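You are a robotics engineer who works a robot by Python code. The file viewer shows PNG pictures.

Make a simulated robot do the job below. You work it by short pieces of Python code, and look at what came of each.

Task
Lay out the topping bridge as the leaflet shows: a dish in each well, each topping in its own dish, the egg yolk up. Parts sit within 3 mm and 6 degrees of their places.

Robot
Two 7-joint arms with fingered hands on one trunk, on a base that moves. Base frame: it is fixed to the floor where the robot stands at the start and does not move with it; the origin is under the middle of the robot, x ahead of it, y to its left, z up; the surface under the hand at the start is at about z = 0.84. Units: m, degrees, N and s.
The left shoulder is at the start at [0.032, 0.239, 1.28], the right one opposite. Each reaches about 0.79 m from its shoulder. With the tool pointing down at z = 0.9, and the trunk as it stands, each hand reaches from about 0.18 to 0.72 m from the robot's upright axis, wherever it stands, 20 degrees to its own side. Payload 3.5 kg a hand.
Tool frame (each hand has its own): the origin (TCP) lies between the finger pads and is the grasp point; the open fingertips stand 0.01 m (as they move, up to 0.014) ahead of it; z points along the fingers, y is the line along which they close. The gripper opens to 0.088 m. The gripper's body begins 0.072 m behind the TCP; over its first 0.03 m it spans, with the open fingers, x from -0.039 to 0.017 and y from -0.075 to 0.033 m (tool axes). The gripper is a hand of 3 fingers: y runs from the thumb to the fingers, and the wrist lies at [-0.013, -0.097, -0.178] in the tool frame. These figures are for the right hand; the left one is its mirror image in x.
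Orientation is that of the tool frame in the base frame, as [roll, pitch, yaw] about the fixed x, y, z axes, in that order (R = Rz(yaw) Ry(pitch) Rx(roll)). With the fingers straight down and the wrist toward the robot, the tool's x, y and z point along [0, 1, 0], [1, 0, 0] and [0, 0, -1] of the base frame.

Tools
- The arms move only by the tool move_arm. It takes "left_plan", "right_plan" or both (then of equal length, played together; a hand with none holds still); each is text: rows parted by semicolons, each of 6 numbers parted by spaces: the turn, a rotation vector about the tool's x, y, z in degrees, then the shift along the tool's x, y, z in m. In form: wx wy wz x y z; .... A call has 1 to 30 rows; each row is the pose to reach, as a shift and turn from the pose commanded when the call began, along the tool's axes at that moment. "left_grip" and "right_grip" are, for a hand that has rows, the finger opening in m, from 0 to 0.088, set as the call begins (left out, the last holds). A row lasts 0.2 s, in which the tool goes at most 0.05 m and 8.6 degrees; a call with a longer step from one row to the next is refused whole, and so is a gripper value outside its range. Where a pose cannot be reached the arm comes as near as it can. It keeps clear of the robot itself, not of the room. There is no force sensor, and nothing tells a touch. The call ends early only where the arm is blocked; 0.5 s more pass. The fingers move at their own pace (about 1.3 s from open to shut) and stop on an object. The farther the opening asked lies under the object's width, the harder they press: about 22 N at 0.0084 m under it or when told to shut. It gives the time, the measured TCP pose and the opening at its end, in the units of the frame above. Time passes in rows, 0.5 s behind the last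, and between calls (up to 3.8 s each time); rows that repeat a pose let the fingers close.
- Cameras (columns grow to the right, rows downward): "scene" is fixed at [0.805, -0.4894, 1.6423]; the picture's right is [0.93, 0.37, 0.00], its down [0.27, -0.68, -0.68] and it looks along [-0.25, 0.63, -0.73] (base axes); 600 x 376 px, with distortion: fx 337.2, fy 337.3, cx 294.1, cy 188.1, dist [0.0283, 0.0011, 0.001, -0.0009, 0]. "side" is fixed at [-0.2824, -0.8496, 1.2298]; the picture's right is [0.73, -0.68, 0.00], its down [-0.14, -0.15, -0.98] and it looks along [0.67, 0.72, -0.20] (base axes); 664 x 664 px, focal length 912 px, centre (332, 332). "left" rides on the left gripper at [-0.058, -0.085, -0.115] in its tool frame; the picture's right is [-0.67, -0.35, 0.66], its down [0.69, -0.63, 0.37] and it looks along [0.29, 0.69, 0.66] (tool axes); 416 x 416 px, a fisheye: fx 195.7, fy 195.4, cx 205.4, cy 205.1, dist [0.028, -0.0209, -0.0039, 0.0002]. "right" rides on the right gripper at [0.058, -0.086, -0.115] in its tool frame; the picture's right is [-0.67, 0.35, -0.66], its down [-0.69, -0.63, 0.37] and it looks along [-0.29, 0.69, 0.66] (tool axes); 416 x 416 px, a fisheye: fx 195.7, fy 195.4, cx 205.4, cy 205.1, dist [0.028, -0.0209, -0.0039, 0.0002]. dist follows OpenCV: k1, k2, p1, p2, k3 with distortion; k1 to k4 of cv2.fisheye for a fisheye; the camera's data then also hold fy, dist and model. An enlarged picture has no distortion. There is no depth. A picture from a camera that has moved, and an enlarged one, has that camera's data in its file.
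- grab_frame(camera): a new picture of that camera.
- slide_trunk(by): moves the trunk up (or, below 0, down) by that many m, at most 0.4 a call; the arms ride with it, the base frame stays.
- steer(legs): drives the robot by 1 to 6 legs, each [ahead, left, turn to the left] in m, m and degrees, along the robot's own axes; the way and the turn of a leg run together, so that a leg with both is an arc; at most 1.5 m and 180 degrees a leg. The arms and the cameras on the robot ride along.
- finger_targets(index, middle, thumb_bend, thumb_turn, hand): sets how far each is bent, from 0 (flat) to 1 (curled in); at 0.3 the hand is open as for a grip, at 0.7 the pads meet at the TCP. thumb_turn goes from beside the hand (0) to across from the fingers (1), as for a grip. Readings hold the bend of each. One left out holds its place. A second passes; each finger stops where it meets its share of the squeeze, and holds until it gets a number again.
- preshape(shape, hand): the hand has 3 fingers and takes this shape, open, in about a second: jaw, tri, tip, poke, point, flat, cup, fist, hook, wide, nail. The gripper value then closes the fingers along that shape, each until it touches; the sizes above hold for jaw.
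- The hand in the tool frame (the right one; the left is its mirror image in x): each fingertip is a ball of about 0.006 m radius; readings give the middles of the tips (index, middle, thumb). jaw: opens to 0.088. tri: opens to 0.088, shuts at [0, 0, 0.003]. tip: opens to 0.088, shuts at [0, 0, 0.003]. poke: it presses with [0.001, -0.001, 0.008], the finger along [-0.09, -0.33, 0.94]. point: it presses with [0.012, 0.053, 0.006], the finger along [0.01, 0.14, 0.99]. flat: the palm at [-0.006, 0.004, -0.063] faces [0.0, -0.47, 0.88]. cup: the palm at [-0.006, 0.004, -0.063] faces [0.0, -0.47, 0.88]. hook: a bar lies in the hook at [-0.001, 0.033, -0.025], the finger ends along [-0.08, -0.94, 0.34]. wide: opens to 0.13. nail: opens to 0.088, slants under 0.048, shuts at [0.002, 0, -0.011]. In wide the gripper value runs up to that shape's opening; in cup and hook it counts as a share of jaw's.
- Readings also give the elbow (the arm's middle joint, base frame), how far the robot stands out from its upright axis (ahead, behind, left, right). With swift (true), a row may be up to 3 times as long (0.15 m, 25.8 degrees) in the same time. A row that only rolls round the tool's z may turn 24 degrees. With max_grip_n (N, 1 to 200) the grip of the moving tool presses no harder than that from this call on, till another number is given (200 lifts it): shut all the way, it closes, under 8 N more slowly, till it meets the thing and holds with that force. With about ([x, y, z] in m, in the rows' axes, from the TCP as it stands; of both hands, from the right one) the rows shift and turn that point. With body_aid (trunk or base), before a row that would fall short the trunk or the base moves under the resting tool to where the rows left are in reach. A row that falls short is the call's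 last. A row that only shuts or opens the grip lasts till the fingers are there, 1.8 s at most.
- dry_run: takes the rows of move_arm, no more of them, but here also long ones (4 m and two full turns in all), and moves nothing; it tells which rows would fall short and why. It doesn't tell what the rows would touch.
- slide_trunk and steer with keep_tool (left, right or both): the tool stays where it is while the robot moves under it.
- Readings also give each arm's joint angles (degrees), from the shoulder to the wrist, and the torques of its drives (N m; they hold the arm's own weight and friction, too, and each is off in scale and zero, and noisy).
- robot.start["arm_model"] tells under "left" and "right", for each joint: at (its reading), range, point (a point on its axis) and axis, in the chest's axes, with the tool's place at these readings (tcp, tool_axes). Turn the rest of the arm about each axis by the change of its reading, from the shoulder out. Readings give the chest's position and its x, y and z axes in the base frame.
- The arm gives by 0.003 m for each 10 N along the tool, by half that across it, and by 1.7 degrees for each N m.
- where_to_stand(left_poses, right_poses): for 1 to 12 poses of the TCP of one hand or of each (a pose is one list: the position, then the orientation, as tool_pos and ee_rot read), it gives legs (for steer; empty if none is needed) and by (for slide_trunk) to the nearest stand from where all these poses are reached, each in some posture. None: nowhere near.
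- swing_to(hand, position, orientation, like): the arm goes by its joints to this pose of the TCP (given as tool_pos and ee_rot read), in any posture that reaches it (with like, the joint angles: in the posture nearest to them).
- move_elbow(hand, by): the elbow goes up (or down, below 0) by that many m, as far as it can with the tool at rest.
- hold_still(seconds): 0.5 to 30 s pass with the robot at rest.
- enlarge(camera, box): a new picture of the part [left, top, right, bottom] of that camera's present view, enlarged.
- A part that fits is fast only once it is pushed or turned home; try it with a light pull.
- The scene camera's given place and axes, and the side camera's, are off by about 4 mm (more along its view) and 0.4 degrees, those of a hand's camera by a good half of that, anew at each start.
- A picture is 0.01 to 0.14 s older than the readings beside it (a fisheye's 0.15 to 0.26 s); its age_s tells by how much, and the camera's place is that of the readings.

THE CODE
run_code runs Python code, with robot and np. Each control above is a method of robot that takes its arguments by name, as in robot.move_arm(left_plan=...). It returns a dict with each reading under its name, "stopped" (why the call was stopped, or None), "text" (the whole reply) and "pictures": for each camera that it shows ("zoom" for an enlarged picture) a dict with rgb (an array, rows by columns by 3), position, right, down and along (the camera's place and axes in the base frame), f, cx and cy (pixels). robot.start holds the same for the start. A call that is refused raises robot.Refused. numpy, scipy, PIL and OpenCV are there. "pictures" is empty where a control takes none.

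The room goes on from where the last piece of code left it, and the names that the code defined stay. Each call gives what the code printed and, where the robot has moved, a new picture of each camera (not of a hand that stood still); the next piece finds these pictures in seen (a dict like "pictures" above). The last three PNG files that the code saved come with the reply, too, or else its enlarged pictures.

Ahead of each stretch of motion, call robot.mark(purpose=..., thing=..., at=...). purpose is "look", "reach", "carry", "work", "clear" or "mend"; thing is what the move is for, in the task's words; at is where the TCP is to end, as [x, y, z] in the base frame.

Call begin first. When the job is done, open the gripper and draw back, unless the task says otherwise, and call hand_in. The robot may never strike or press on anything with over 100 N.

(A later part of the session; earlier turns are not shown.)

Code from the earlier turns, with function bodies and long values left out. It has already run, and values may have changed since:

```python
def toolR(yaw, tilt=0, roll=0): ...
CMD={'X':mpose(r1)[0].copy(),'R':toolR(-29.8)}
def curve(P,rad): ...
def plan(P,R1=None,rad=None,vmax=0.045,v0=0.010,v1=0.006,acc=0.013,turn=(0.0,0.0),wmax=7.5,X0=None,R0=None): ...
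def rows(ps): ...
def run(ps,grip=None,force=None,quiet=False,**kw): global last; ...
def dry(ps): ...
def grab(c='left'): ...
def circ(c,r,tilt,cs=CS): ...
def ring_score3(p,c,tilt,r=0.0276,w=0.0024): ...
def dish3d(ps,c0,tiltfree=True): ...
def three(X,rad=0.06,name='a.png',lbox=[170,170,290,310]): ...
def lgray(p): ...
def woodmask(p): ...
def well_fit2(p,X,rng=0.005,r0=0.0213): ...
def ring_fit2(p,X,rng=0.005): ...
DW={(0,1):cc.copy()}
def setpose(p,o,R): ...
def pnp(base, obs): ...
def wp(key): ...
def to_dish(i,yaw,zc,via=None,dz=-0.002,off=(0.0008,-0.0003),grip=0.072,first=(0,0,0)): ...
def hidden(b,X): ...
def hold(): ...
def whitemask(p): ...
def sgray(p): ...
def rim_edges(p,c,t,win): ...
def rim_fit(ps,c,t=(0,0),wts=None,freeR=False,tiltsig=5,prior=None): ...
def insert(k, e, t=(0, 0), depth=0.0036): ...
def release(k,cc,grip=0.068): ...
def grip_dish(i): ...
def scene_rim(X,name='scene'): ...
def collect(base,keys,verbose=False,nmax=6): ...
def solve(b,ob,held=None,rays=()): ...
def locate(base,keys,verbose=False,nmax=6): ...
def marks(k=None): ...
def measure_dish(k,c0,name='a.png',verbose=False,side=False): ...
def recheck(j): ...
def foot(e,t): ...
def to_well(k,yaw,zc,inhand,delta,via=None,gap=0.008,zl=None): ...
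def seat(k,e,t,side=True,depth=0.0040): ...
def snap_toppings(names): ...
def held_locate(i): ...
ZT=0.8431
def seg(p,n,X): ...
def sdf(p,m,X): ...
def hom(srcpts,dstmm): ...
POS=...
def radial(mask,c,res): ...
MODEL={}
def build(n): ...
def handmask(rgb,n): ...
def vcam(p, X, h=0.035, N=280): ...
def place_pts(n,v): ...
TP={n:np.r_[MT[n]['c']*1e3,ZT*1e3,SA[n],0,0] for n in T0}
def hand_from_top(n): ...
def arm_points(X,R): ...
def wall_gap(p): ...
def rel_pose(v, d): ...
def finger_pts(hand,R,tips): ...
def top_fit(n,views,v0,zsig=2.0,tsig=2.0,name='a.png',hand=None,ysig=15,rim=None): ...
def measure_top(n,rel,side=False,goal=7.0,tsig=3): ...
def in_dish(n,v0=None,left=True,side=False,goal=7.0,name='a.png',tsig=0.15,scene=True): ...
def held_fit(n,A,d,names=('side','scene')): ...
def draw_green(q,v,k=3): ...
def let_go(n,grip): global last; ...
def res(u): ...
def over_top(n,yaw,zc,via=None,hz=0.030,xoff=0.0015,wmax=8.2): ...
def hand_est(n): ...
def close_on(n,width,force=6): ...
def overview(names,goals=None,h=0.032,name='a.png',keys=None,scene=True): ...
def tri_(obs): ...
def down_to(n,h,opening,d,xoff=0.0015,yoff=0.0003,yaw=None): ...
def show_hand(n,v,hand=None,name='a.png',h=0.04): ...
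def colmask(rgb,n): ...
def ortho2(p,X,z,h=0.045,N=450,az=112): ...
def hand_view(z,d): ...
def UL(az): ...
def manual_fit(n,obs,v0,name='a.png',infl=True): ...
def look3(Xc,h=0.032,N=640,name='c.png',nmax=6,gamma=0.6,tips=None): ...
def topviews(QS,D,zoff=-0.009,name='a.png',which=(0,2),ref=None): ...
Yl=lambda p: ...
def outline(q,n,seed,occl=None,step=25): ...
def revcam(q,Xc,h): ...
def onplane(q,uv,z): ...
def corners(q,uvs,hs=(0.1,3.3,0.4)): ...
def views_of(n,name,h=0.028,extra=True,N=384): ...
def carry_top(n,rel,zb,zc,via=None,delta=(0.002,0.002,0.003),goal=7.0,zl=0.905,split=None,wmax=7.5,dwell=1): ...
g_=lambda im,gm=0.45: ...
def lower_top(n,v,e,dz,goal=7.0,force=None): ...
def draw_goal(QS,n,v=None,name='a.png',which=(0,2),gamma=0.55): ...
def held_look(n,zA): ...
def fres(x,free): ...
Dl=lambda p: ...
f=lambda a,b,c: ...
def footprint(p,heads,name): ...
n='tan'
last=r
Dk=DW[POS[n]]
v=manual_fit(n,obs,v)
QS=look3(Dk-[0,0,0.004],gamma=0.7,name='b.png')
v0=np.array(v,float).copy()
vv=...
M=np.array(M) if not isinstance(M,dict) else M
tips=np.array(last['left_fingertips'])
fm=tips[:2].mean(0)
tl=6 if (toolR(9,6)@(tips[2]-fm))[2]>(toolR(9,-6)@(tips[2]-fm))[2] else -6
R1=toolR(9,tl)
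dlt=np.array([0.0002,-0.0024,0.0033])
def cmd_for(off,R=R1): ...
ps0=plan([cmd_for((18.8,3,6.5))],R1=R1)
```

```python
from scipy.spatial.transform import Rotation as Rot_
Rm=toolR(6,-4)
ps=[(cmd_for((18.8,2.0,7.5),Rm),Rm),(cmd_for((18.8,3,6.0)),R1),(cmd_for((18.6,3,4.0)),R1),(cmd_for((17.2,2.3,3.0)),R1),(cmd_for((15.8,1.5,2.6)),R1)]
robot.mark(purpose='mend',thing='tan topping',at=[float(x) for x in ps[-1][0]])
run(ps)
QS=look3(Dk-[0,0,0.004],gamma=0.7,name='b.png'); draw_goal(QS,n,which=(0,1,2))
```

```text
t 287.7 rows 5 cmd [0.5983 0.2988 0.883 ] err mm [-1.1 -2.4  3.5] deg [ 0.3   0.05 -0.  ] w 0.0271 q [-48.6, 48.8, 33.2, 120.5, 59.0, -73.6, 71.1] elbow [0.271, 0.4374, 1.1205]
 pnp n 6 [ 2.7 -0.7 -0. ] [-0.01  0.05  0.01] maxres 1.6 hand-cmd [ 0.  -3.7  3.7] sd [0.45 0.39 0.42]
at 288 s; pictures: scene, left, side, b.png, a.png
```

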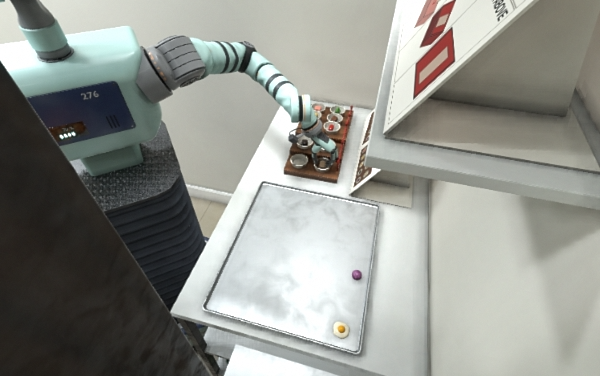

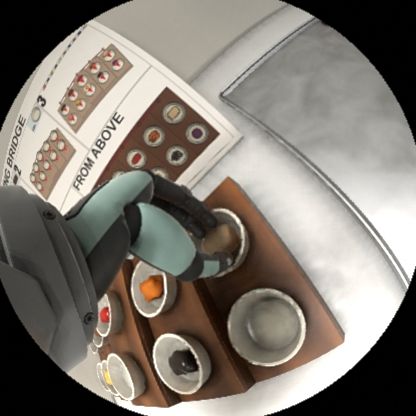

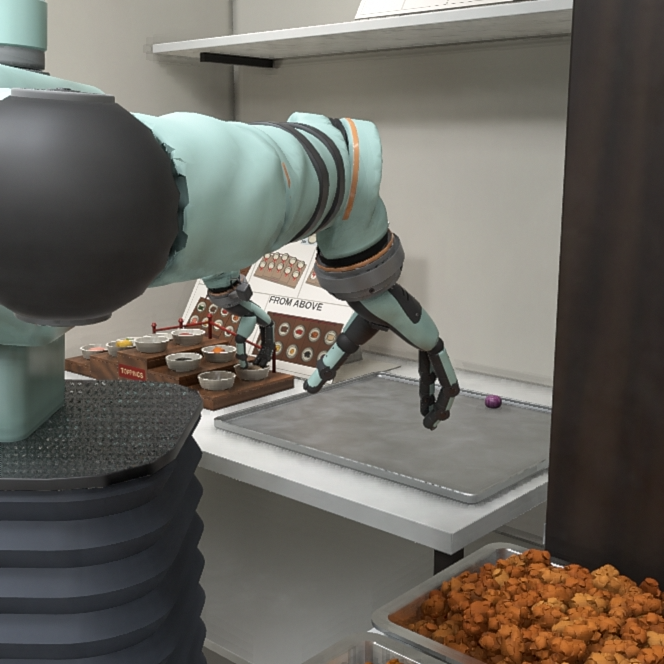

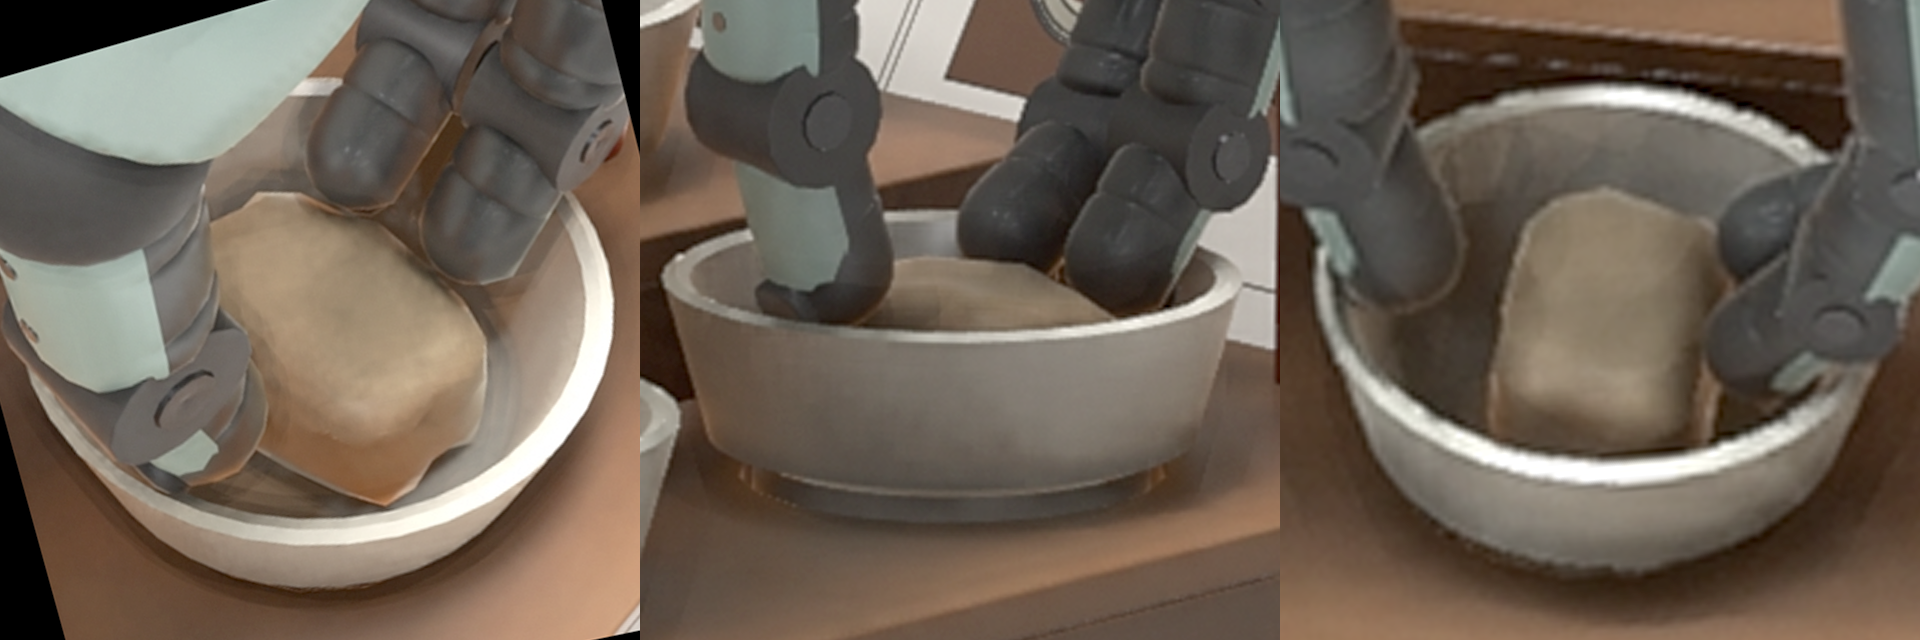

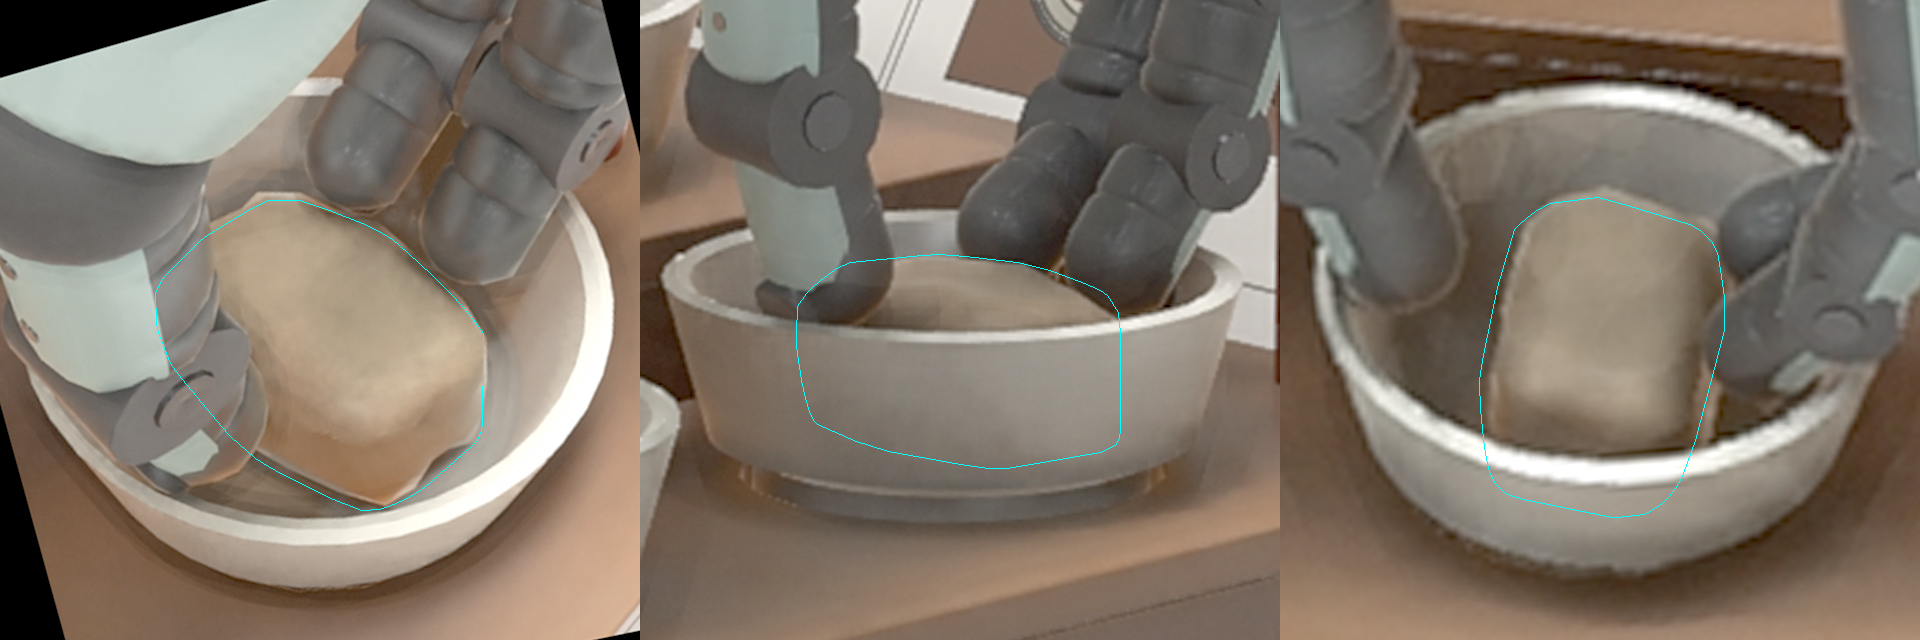

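```python
v0=np.r_[(Dk-[0,0,0.0153])*1e3,7,0,0]
vv=manual_fit(n,[(QS[0],[(256,194),(300,194),(380,226),(440,280),(487,345),(486,390),(474,442),(388,505),(340,490),(262,448),(210,222)]),
 (QS[2],[(325,187),(270,200),(240,228),(225,300),(208,370),(208,430),(440,400),(433,435),(420,215)])],v0,name='b.png')
print(TP['purple'],TP['egg'])
for k in ('purple','egg'):
    M=MODEL[k]; print(k,M.min(0),M.max(0))
import dis
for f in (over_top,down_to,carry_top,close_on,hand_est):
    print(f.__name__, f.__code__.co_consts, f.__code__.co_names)
```

```text
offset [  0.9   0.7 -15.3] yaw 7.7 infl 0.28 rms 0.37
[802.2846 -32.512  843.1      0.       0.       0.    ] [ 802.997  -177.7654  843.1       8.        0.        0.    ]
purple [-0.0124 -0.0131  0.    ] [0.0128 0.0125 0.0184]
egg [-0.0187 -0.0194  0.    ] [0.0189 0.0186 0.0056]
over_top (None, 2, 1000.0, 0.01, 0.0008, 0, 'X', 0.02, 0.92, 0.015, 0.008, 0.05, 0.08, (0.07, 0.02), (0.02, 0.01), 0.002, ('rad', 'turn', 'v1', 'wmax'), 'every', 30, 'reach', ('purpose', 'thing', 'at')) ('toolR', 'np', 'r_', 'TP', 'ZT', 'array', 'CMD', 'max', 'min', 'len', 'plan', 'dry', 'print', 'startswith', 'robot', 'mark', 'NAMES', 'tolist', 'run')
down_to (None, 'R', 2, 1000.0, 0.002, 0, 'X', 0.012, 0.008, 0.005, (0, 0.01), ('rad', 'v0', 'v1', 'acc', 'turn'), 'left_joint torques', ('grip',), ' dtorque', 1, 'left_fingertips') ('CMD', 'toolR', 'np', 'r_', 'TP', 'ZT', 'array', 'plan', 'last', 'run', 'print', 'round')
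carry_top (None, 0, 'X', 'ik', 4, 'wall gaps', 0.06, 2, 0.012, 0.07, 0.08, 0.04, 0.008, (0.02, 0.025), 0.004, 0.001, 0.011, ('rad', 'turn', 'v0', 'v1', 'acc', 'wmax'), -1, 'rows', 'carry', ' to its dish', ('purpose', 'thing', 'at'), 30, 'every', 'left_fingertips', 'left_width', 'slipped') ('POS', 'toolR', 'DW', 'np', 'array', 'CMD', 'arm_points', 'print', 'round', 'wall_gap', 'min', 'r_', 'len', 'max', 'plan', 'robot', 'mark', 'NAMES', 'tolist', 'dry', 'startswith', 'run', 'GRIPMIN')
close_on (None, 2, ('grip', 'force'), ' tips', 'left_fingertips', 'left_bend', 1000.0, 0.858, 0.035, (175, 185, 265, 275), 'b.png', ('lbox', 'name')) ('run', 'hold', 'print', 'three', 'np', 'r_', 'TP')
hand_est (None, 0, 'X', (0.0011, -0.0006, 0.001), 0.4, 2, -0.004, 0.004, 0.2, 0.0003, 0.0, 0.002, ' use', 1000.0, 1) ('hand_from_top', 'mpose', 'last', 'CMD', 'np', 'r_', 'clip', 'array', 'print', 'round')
at 288 s; pictures: b.png
```

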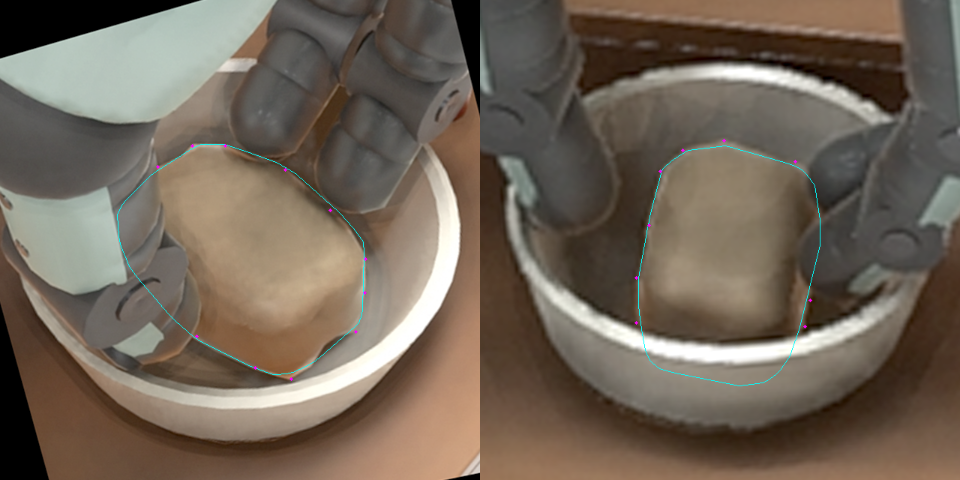

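```python
_run=run
def preview(fn,*a,**k):
    global run
    out=[]
    class Stop(Exception): pass
    def fake(ps,*aa,**kk):
        out.append(ps)
        for X,R in ps:
            print(np.round(X,4), round(float(np.degrees(np.arctan2(R[1,1],R[0,1]))),1))
        raise Stop()
    class FR:
        def __getattr__(s,a):
            return (lambda **k:None) if a=='mark' else getattr(_robot,a)
    g=globals(); _r=g['robot']; g['_robot']=_r; g['robot']=FR(); run=fake
    try: fn(*a,**k)
    except Stop: pass
    finally: run=_run; g['robot']=_r
    return out
o=preview(over_top,'purple',-70,0.925)
Xp=np.r_[TP['purple'][:2]/1e3,ZT+0.009]
Q=three(Xp,0.05,name='b.png')
```

```text
15 every row is in reach
[0.5983 0.2988 0.8981] 9.0
[0.6056 0.2869 0.9188] 6.6
[0.6249 0.2552 0.9243] 1.0
[0.6462 0.2204 0.9238] -6.6
[0.6649 0.1898 0.9234] -14.3
[0.6822 0.1614 0.9229] -21.9
[0.699  0.134  0.9225] -29.6
[0.7157 0.1066 0.9221] -37.3
[0.7329 0.0786 0.9217] -44.9
[0.7511 0.0487 0.9212] -52.6
[0.7714 0.0155 0.9205] -60.1
[ 0.7889 -0.0132  0.9165] -65.6
[ 0.7999 -0.0312  0.9049] -68.7
[ 0.8006 -0.0323  0.8896] -70.0
[ 0.8006 -0.0323  0.8831] -70.0
at 288 s; pictures: scene, side, b.png
```

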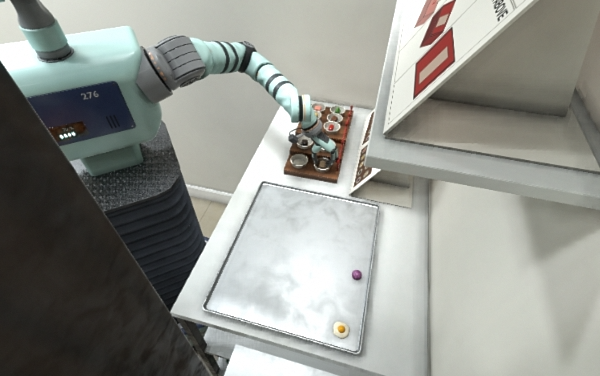

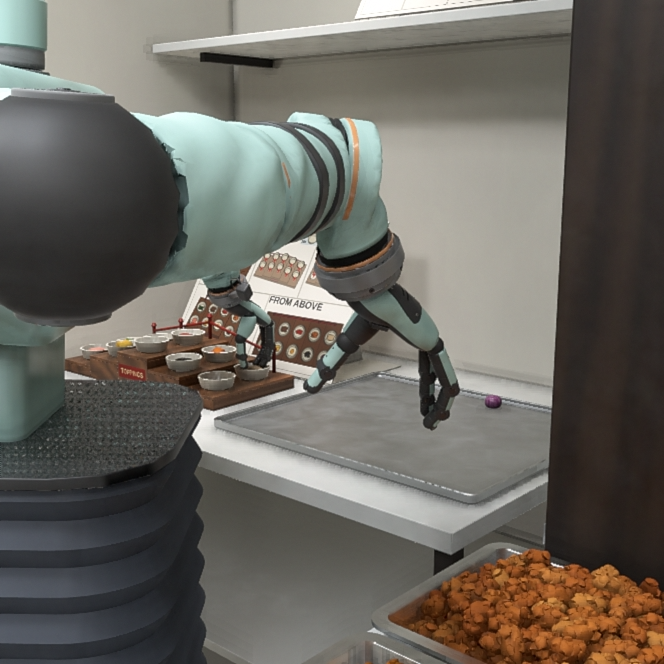

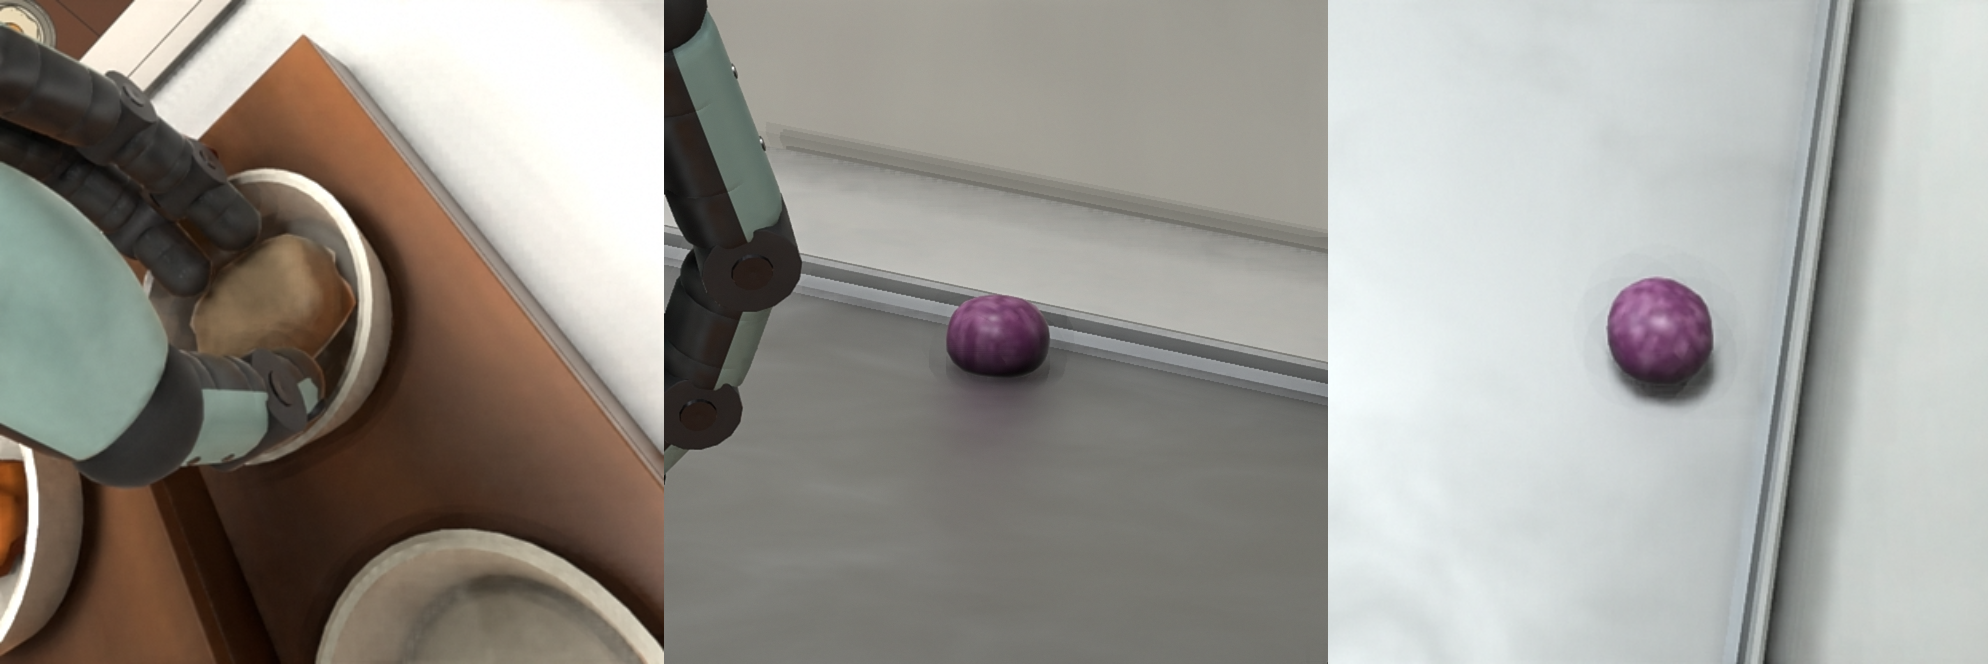

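```python
n='purple'
over_top(n,-70,0.925); d=hand_est(n)
```

```text
15 every row is in reach
t 292.0 rows 15 cmd [ 0.8006 -0.0323  0.8831] err mm [-1.7 -2.6  0.8] deg [-0.01  0.32  0.1 ] w 0.028 q [31.4, 53.4, -10.3, 59.2, 97.3, -71.6, -22.2] elbow [0.5251, 0.2002, 1.0798]
 fit purple [803.9 -35.2 843.1 -16.3  -0.    0. ] n [37] med mm 0.1
 hand-cmd [-1.8 -2.   0.7] yaw seen -16.3
 use [-0.9 -2.1  2. ]
at 292 s; pictures: scene, left, side, c.png
```

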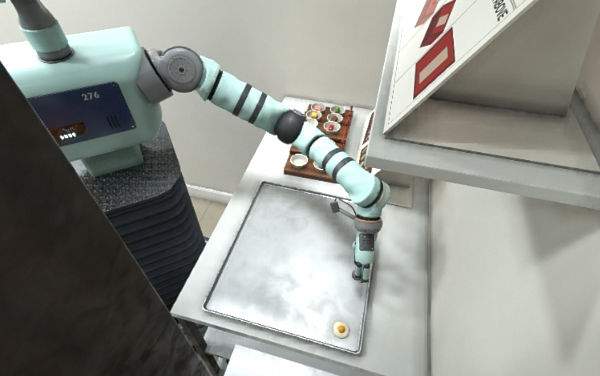

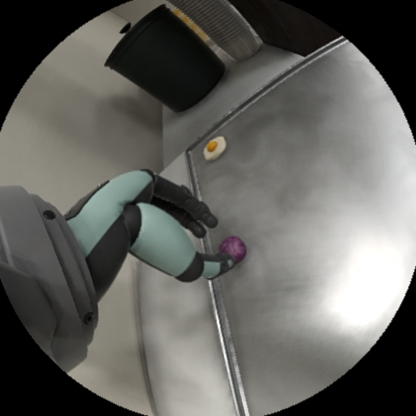

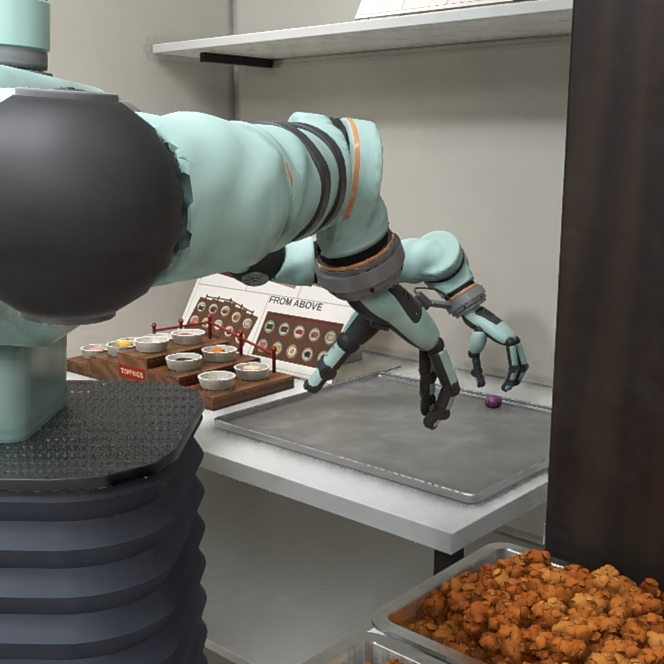

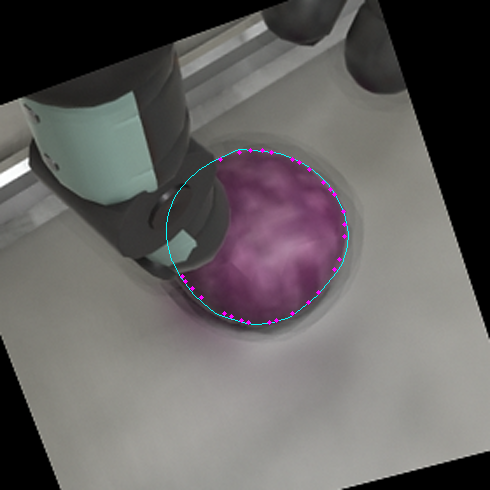

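```python
down_to(n,0.0115,0.038,d,0.0018,0.0)
Q=three(Xp,0.04,lbox=(175,185,275,285),name='b.png')
```

```text
t 293.1 rows 4 cmd [ 0.8015 -0.0311  0.8566] err mm [-1.1 -2.4 -0.1] deg [0.15 0.16 0.2 ] w 0.0376 q [31.5, 51.0, -10.1, 54.8, 96.5, -69.3, -27.1] elbow [0.5229, 0.1942, 1.0705]
 dtorque [ 0.1 -1.1 -0.9  0.4 -0.1  0.   0. ] [[-0.0046, 0.0253, 0.0026], [0.0086, 0.0249, 0.0028], [0.0001, -0.0253, 0.0012]]
at 293 s; pictures: scene, left, side, b.png
```

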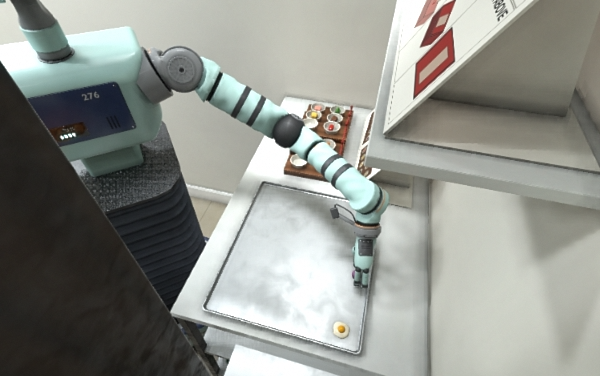

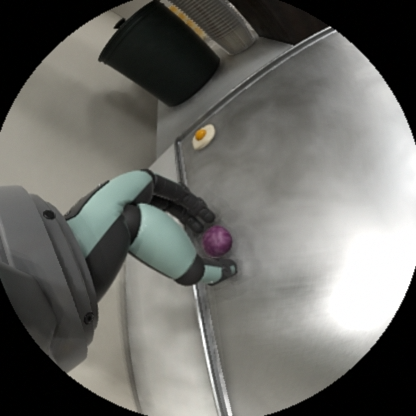

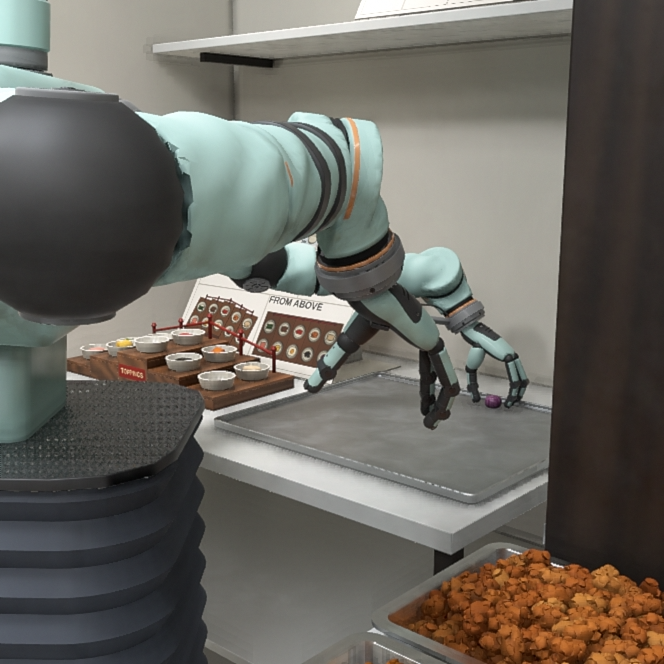

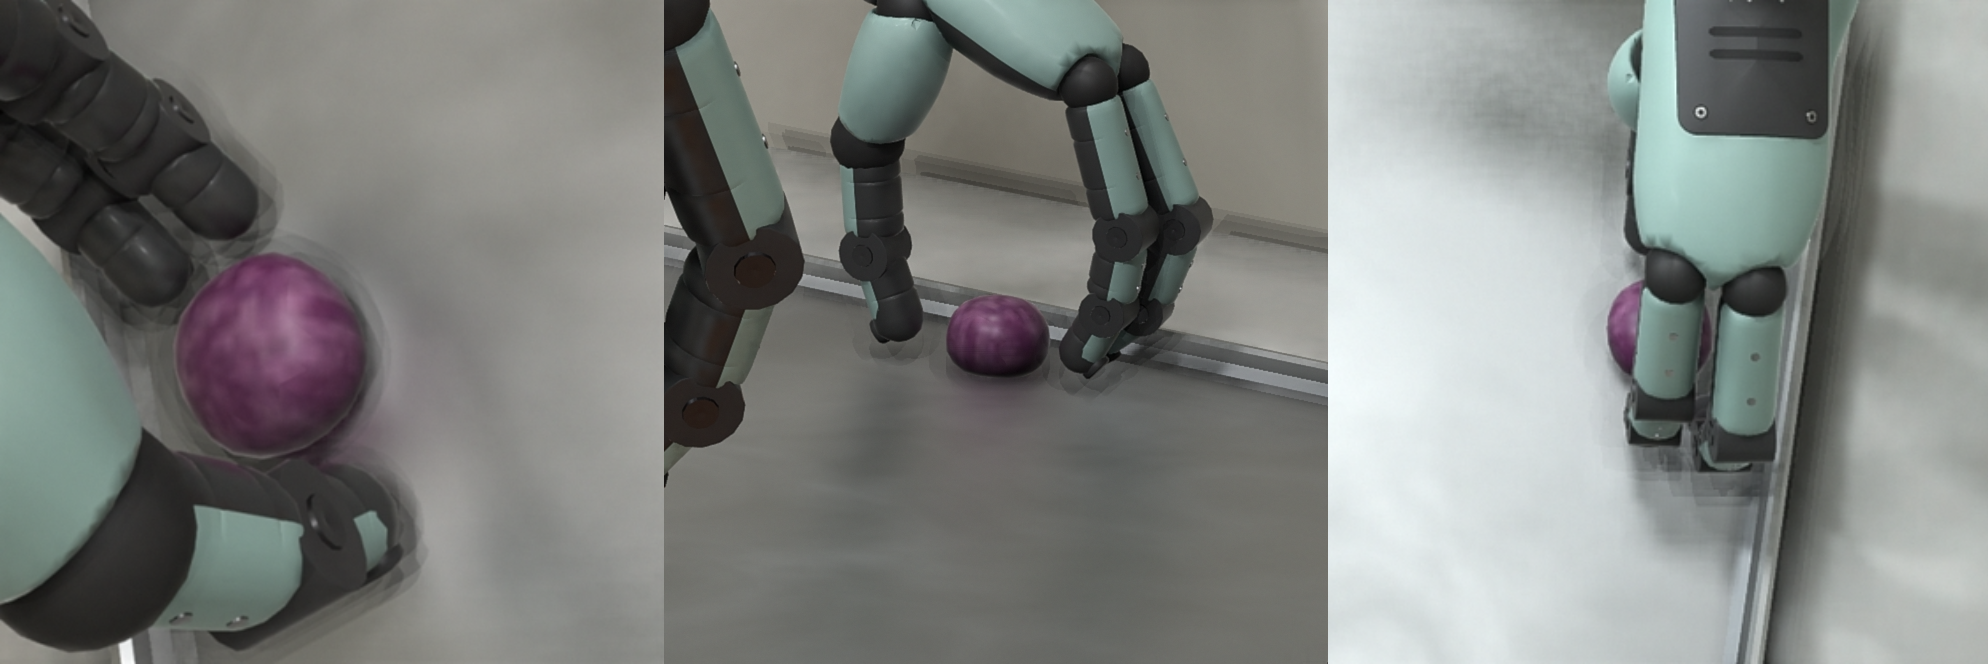

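```python
A=close_on(n,0.014,force=5)
v=held_fit(n,A,d); print(v)
```

```text
t 294.8 rows 2 cmd [ 0.8015 -0.0311  0.8566] err mm [-1.2 -2.6  0.2] deg [0.15 0.16 0.2 ] w 0.0219 q [31.5, 51.0, -10.1, 54.8, 96.5, -69.3, -27.0] elbow [0.5229, 0.1942, 1.0705]
 tips [[-0.0056, 0.016, 0.0047], [0.0093, 0.0159, 0.0031], [-0.0005, -0.0169, 0.0019]] [0.6, 0.61, 0.59, 1.0]
 fit purple [802.4 -32.3 843.2  -1.7  -0.1   0.8] n [34, 23] med mm 0.23
 moved [ 0.1  0.3  0.1 -1.7 -0.1  0.8]
[802.3763 -32.2515 843.1778  -1.6597  -0.0703   0.8472]
at 295 s; pictures: scene, left, side, b.png, a.png
```

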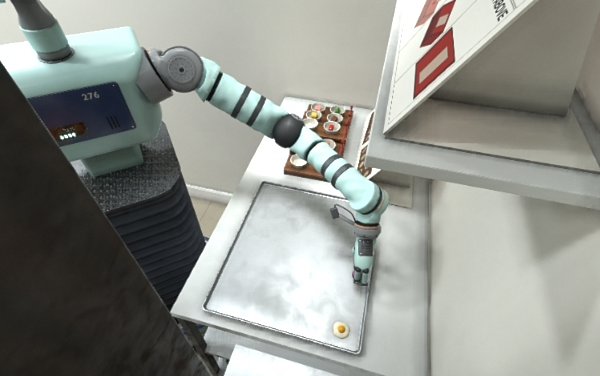

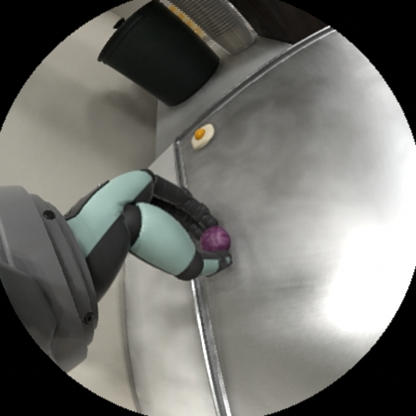

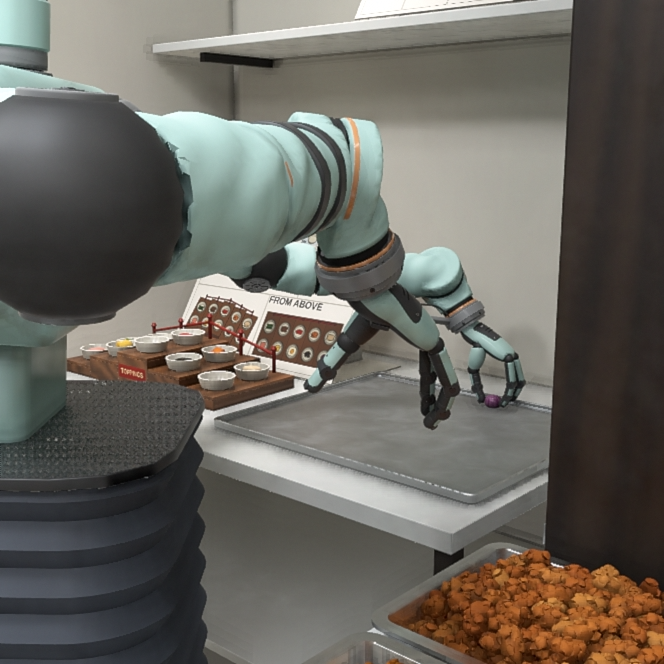

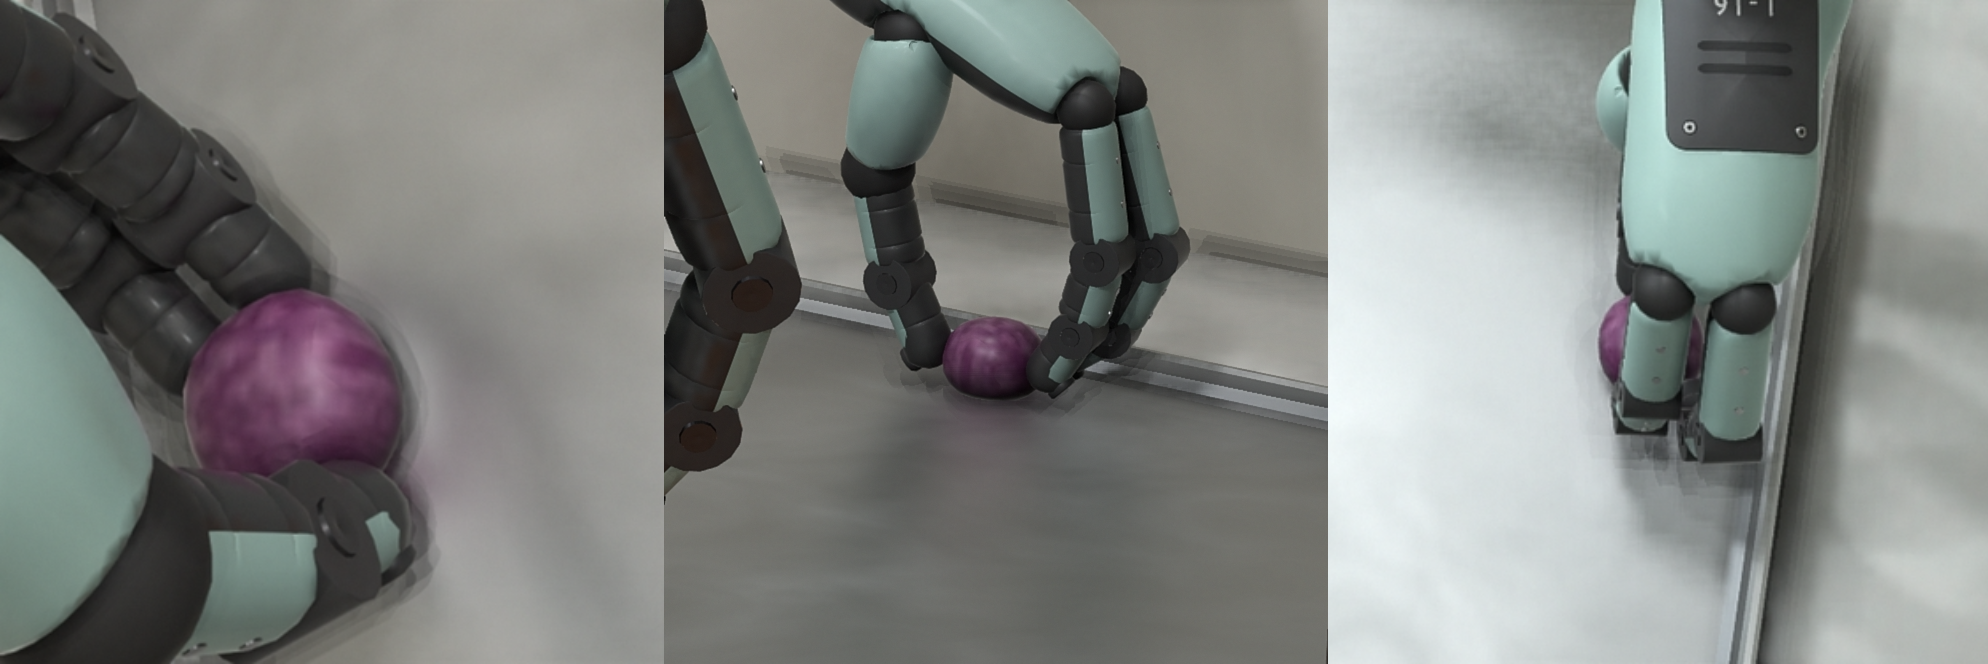

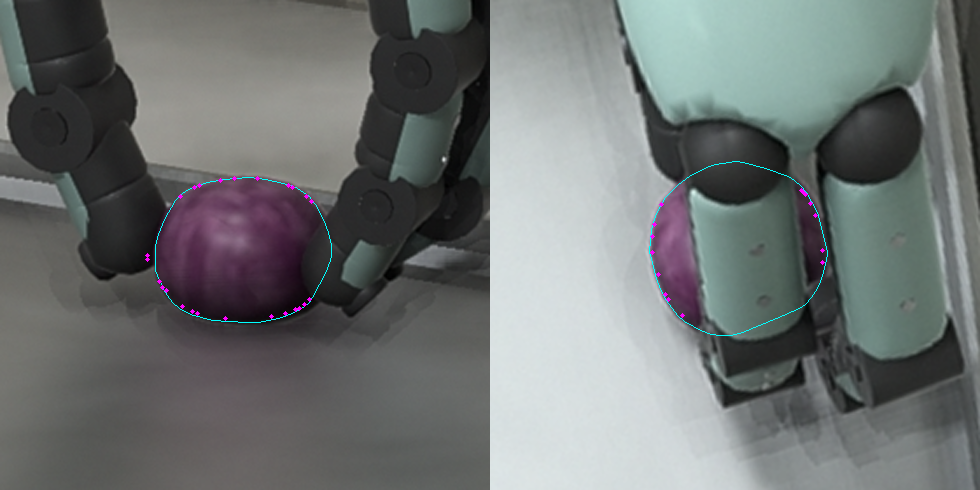

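```python
REL=rel_pose(v,d+[0,0,.0003]); print(REL)
GRIPMIN=0.018; zA=A['left']; GOAL=v[3]+55
o=preview(carry_top,n,REL,0.003,0.915,delta=(-0.0002,-0.0024,0.003),goal=GOAL)
```

```text
(array([ 0.002 , -0.0002,  0.0157]), np.float64(68.34030883943959))
ik [-62.  35.  36. 130.  62. -52.  31.] 0.0 wall gaps [0.222, 0.252, 0.362, 0.375]
rows 16
every row is in reach
[ 0.8015 -0.0311  0.8657] -70.0
[ 0.7986 -0.0278  0.8845] -69.4
[ 0.7827 -0.0095  0.9009] -66.9
[0.7566 0.0205 0.9066] -62.4
[0.7279 0.0536 0.9076] -56.5
[0.6991 0.0866 0.9087] -49.9
[0.6703 0.1197 0.9097] -42.9
[0.6416 0.1528 0.9107] -35.9
[0.6128 0.1858 0.9118] -29.2
[0.5841 0.2188 0.9128] -23.2
[0.5588 0.2479 0.9137] -18.8
[0.539  0.2707 0.9141] -16.1
[0.5249 0.2869 0.9111] -15.0
[0.5221 0.2902 0.8997] -15.0
[0.5221 0.2902 0.8945] -15.0
[0.5221 0.2902 0.8945] -15.0
at 295 s; pictures: scene, side
```

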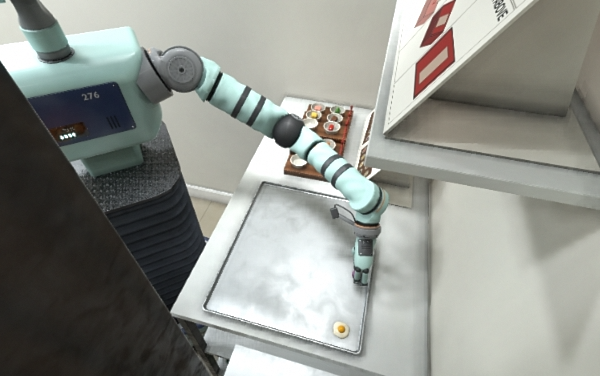

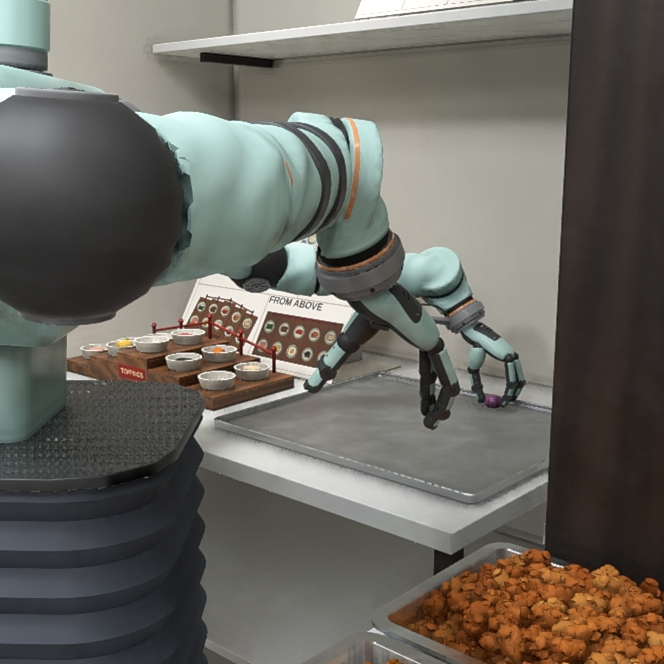

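```python
carry_top(n,REL,0.002,0.915,delta=(-0.0002,-0.0024,0.003),goal=GOAL)
Dk=DW[POS[n]]; QS,v,hand=held_look(n,zA); print(v, v[:3]-Dk*1e3, hand)
```

```text
ik [-62.  35.  36. 130.  61. -51.  31.] 0.0 wall gaps [0.222, 0.252, 0.362, 0.375]
rows 16
every row is in reach
t 299.0 rows 16 cmd [0.5221 0.2902 0.8935] err mm [-1.3 -1.7  1.7] deg [-0.03 -0.1  -0.1 ] w 0.0181 q [-54.1, 24.2, 42.2, 131.3, 68.2, -64.6, 22.8] elbow [0.1524, 0.3985, 1.0834]
 pnp n 6 [-1.   1.2  0.6] [-0.05  0.02  0.18] maxres 1.0 hand-cmd [-1.3  0.1  2. ] sd [0.55 0.42 0.55]
predicted offset [-1.1  2.5  1. ] yaw 53.3 tip over rim 12.7
[521.0914 292.2924 879.833   53.3403   0.       0.    ] [-1.0787  2.5341  1.0215] [0.5208 0.2903 0.8956]
at 299 s; pictures: scene, left, side, c.png, b.png, a.png
```

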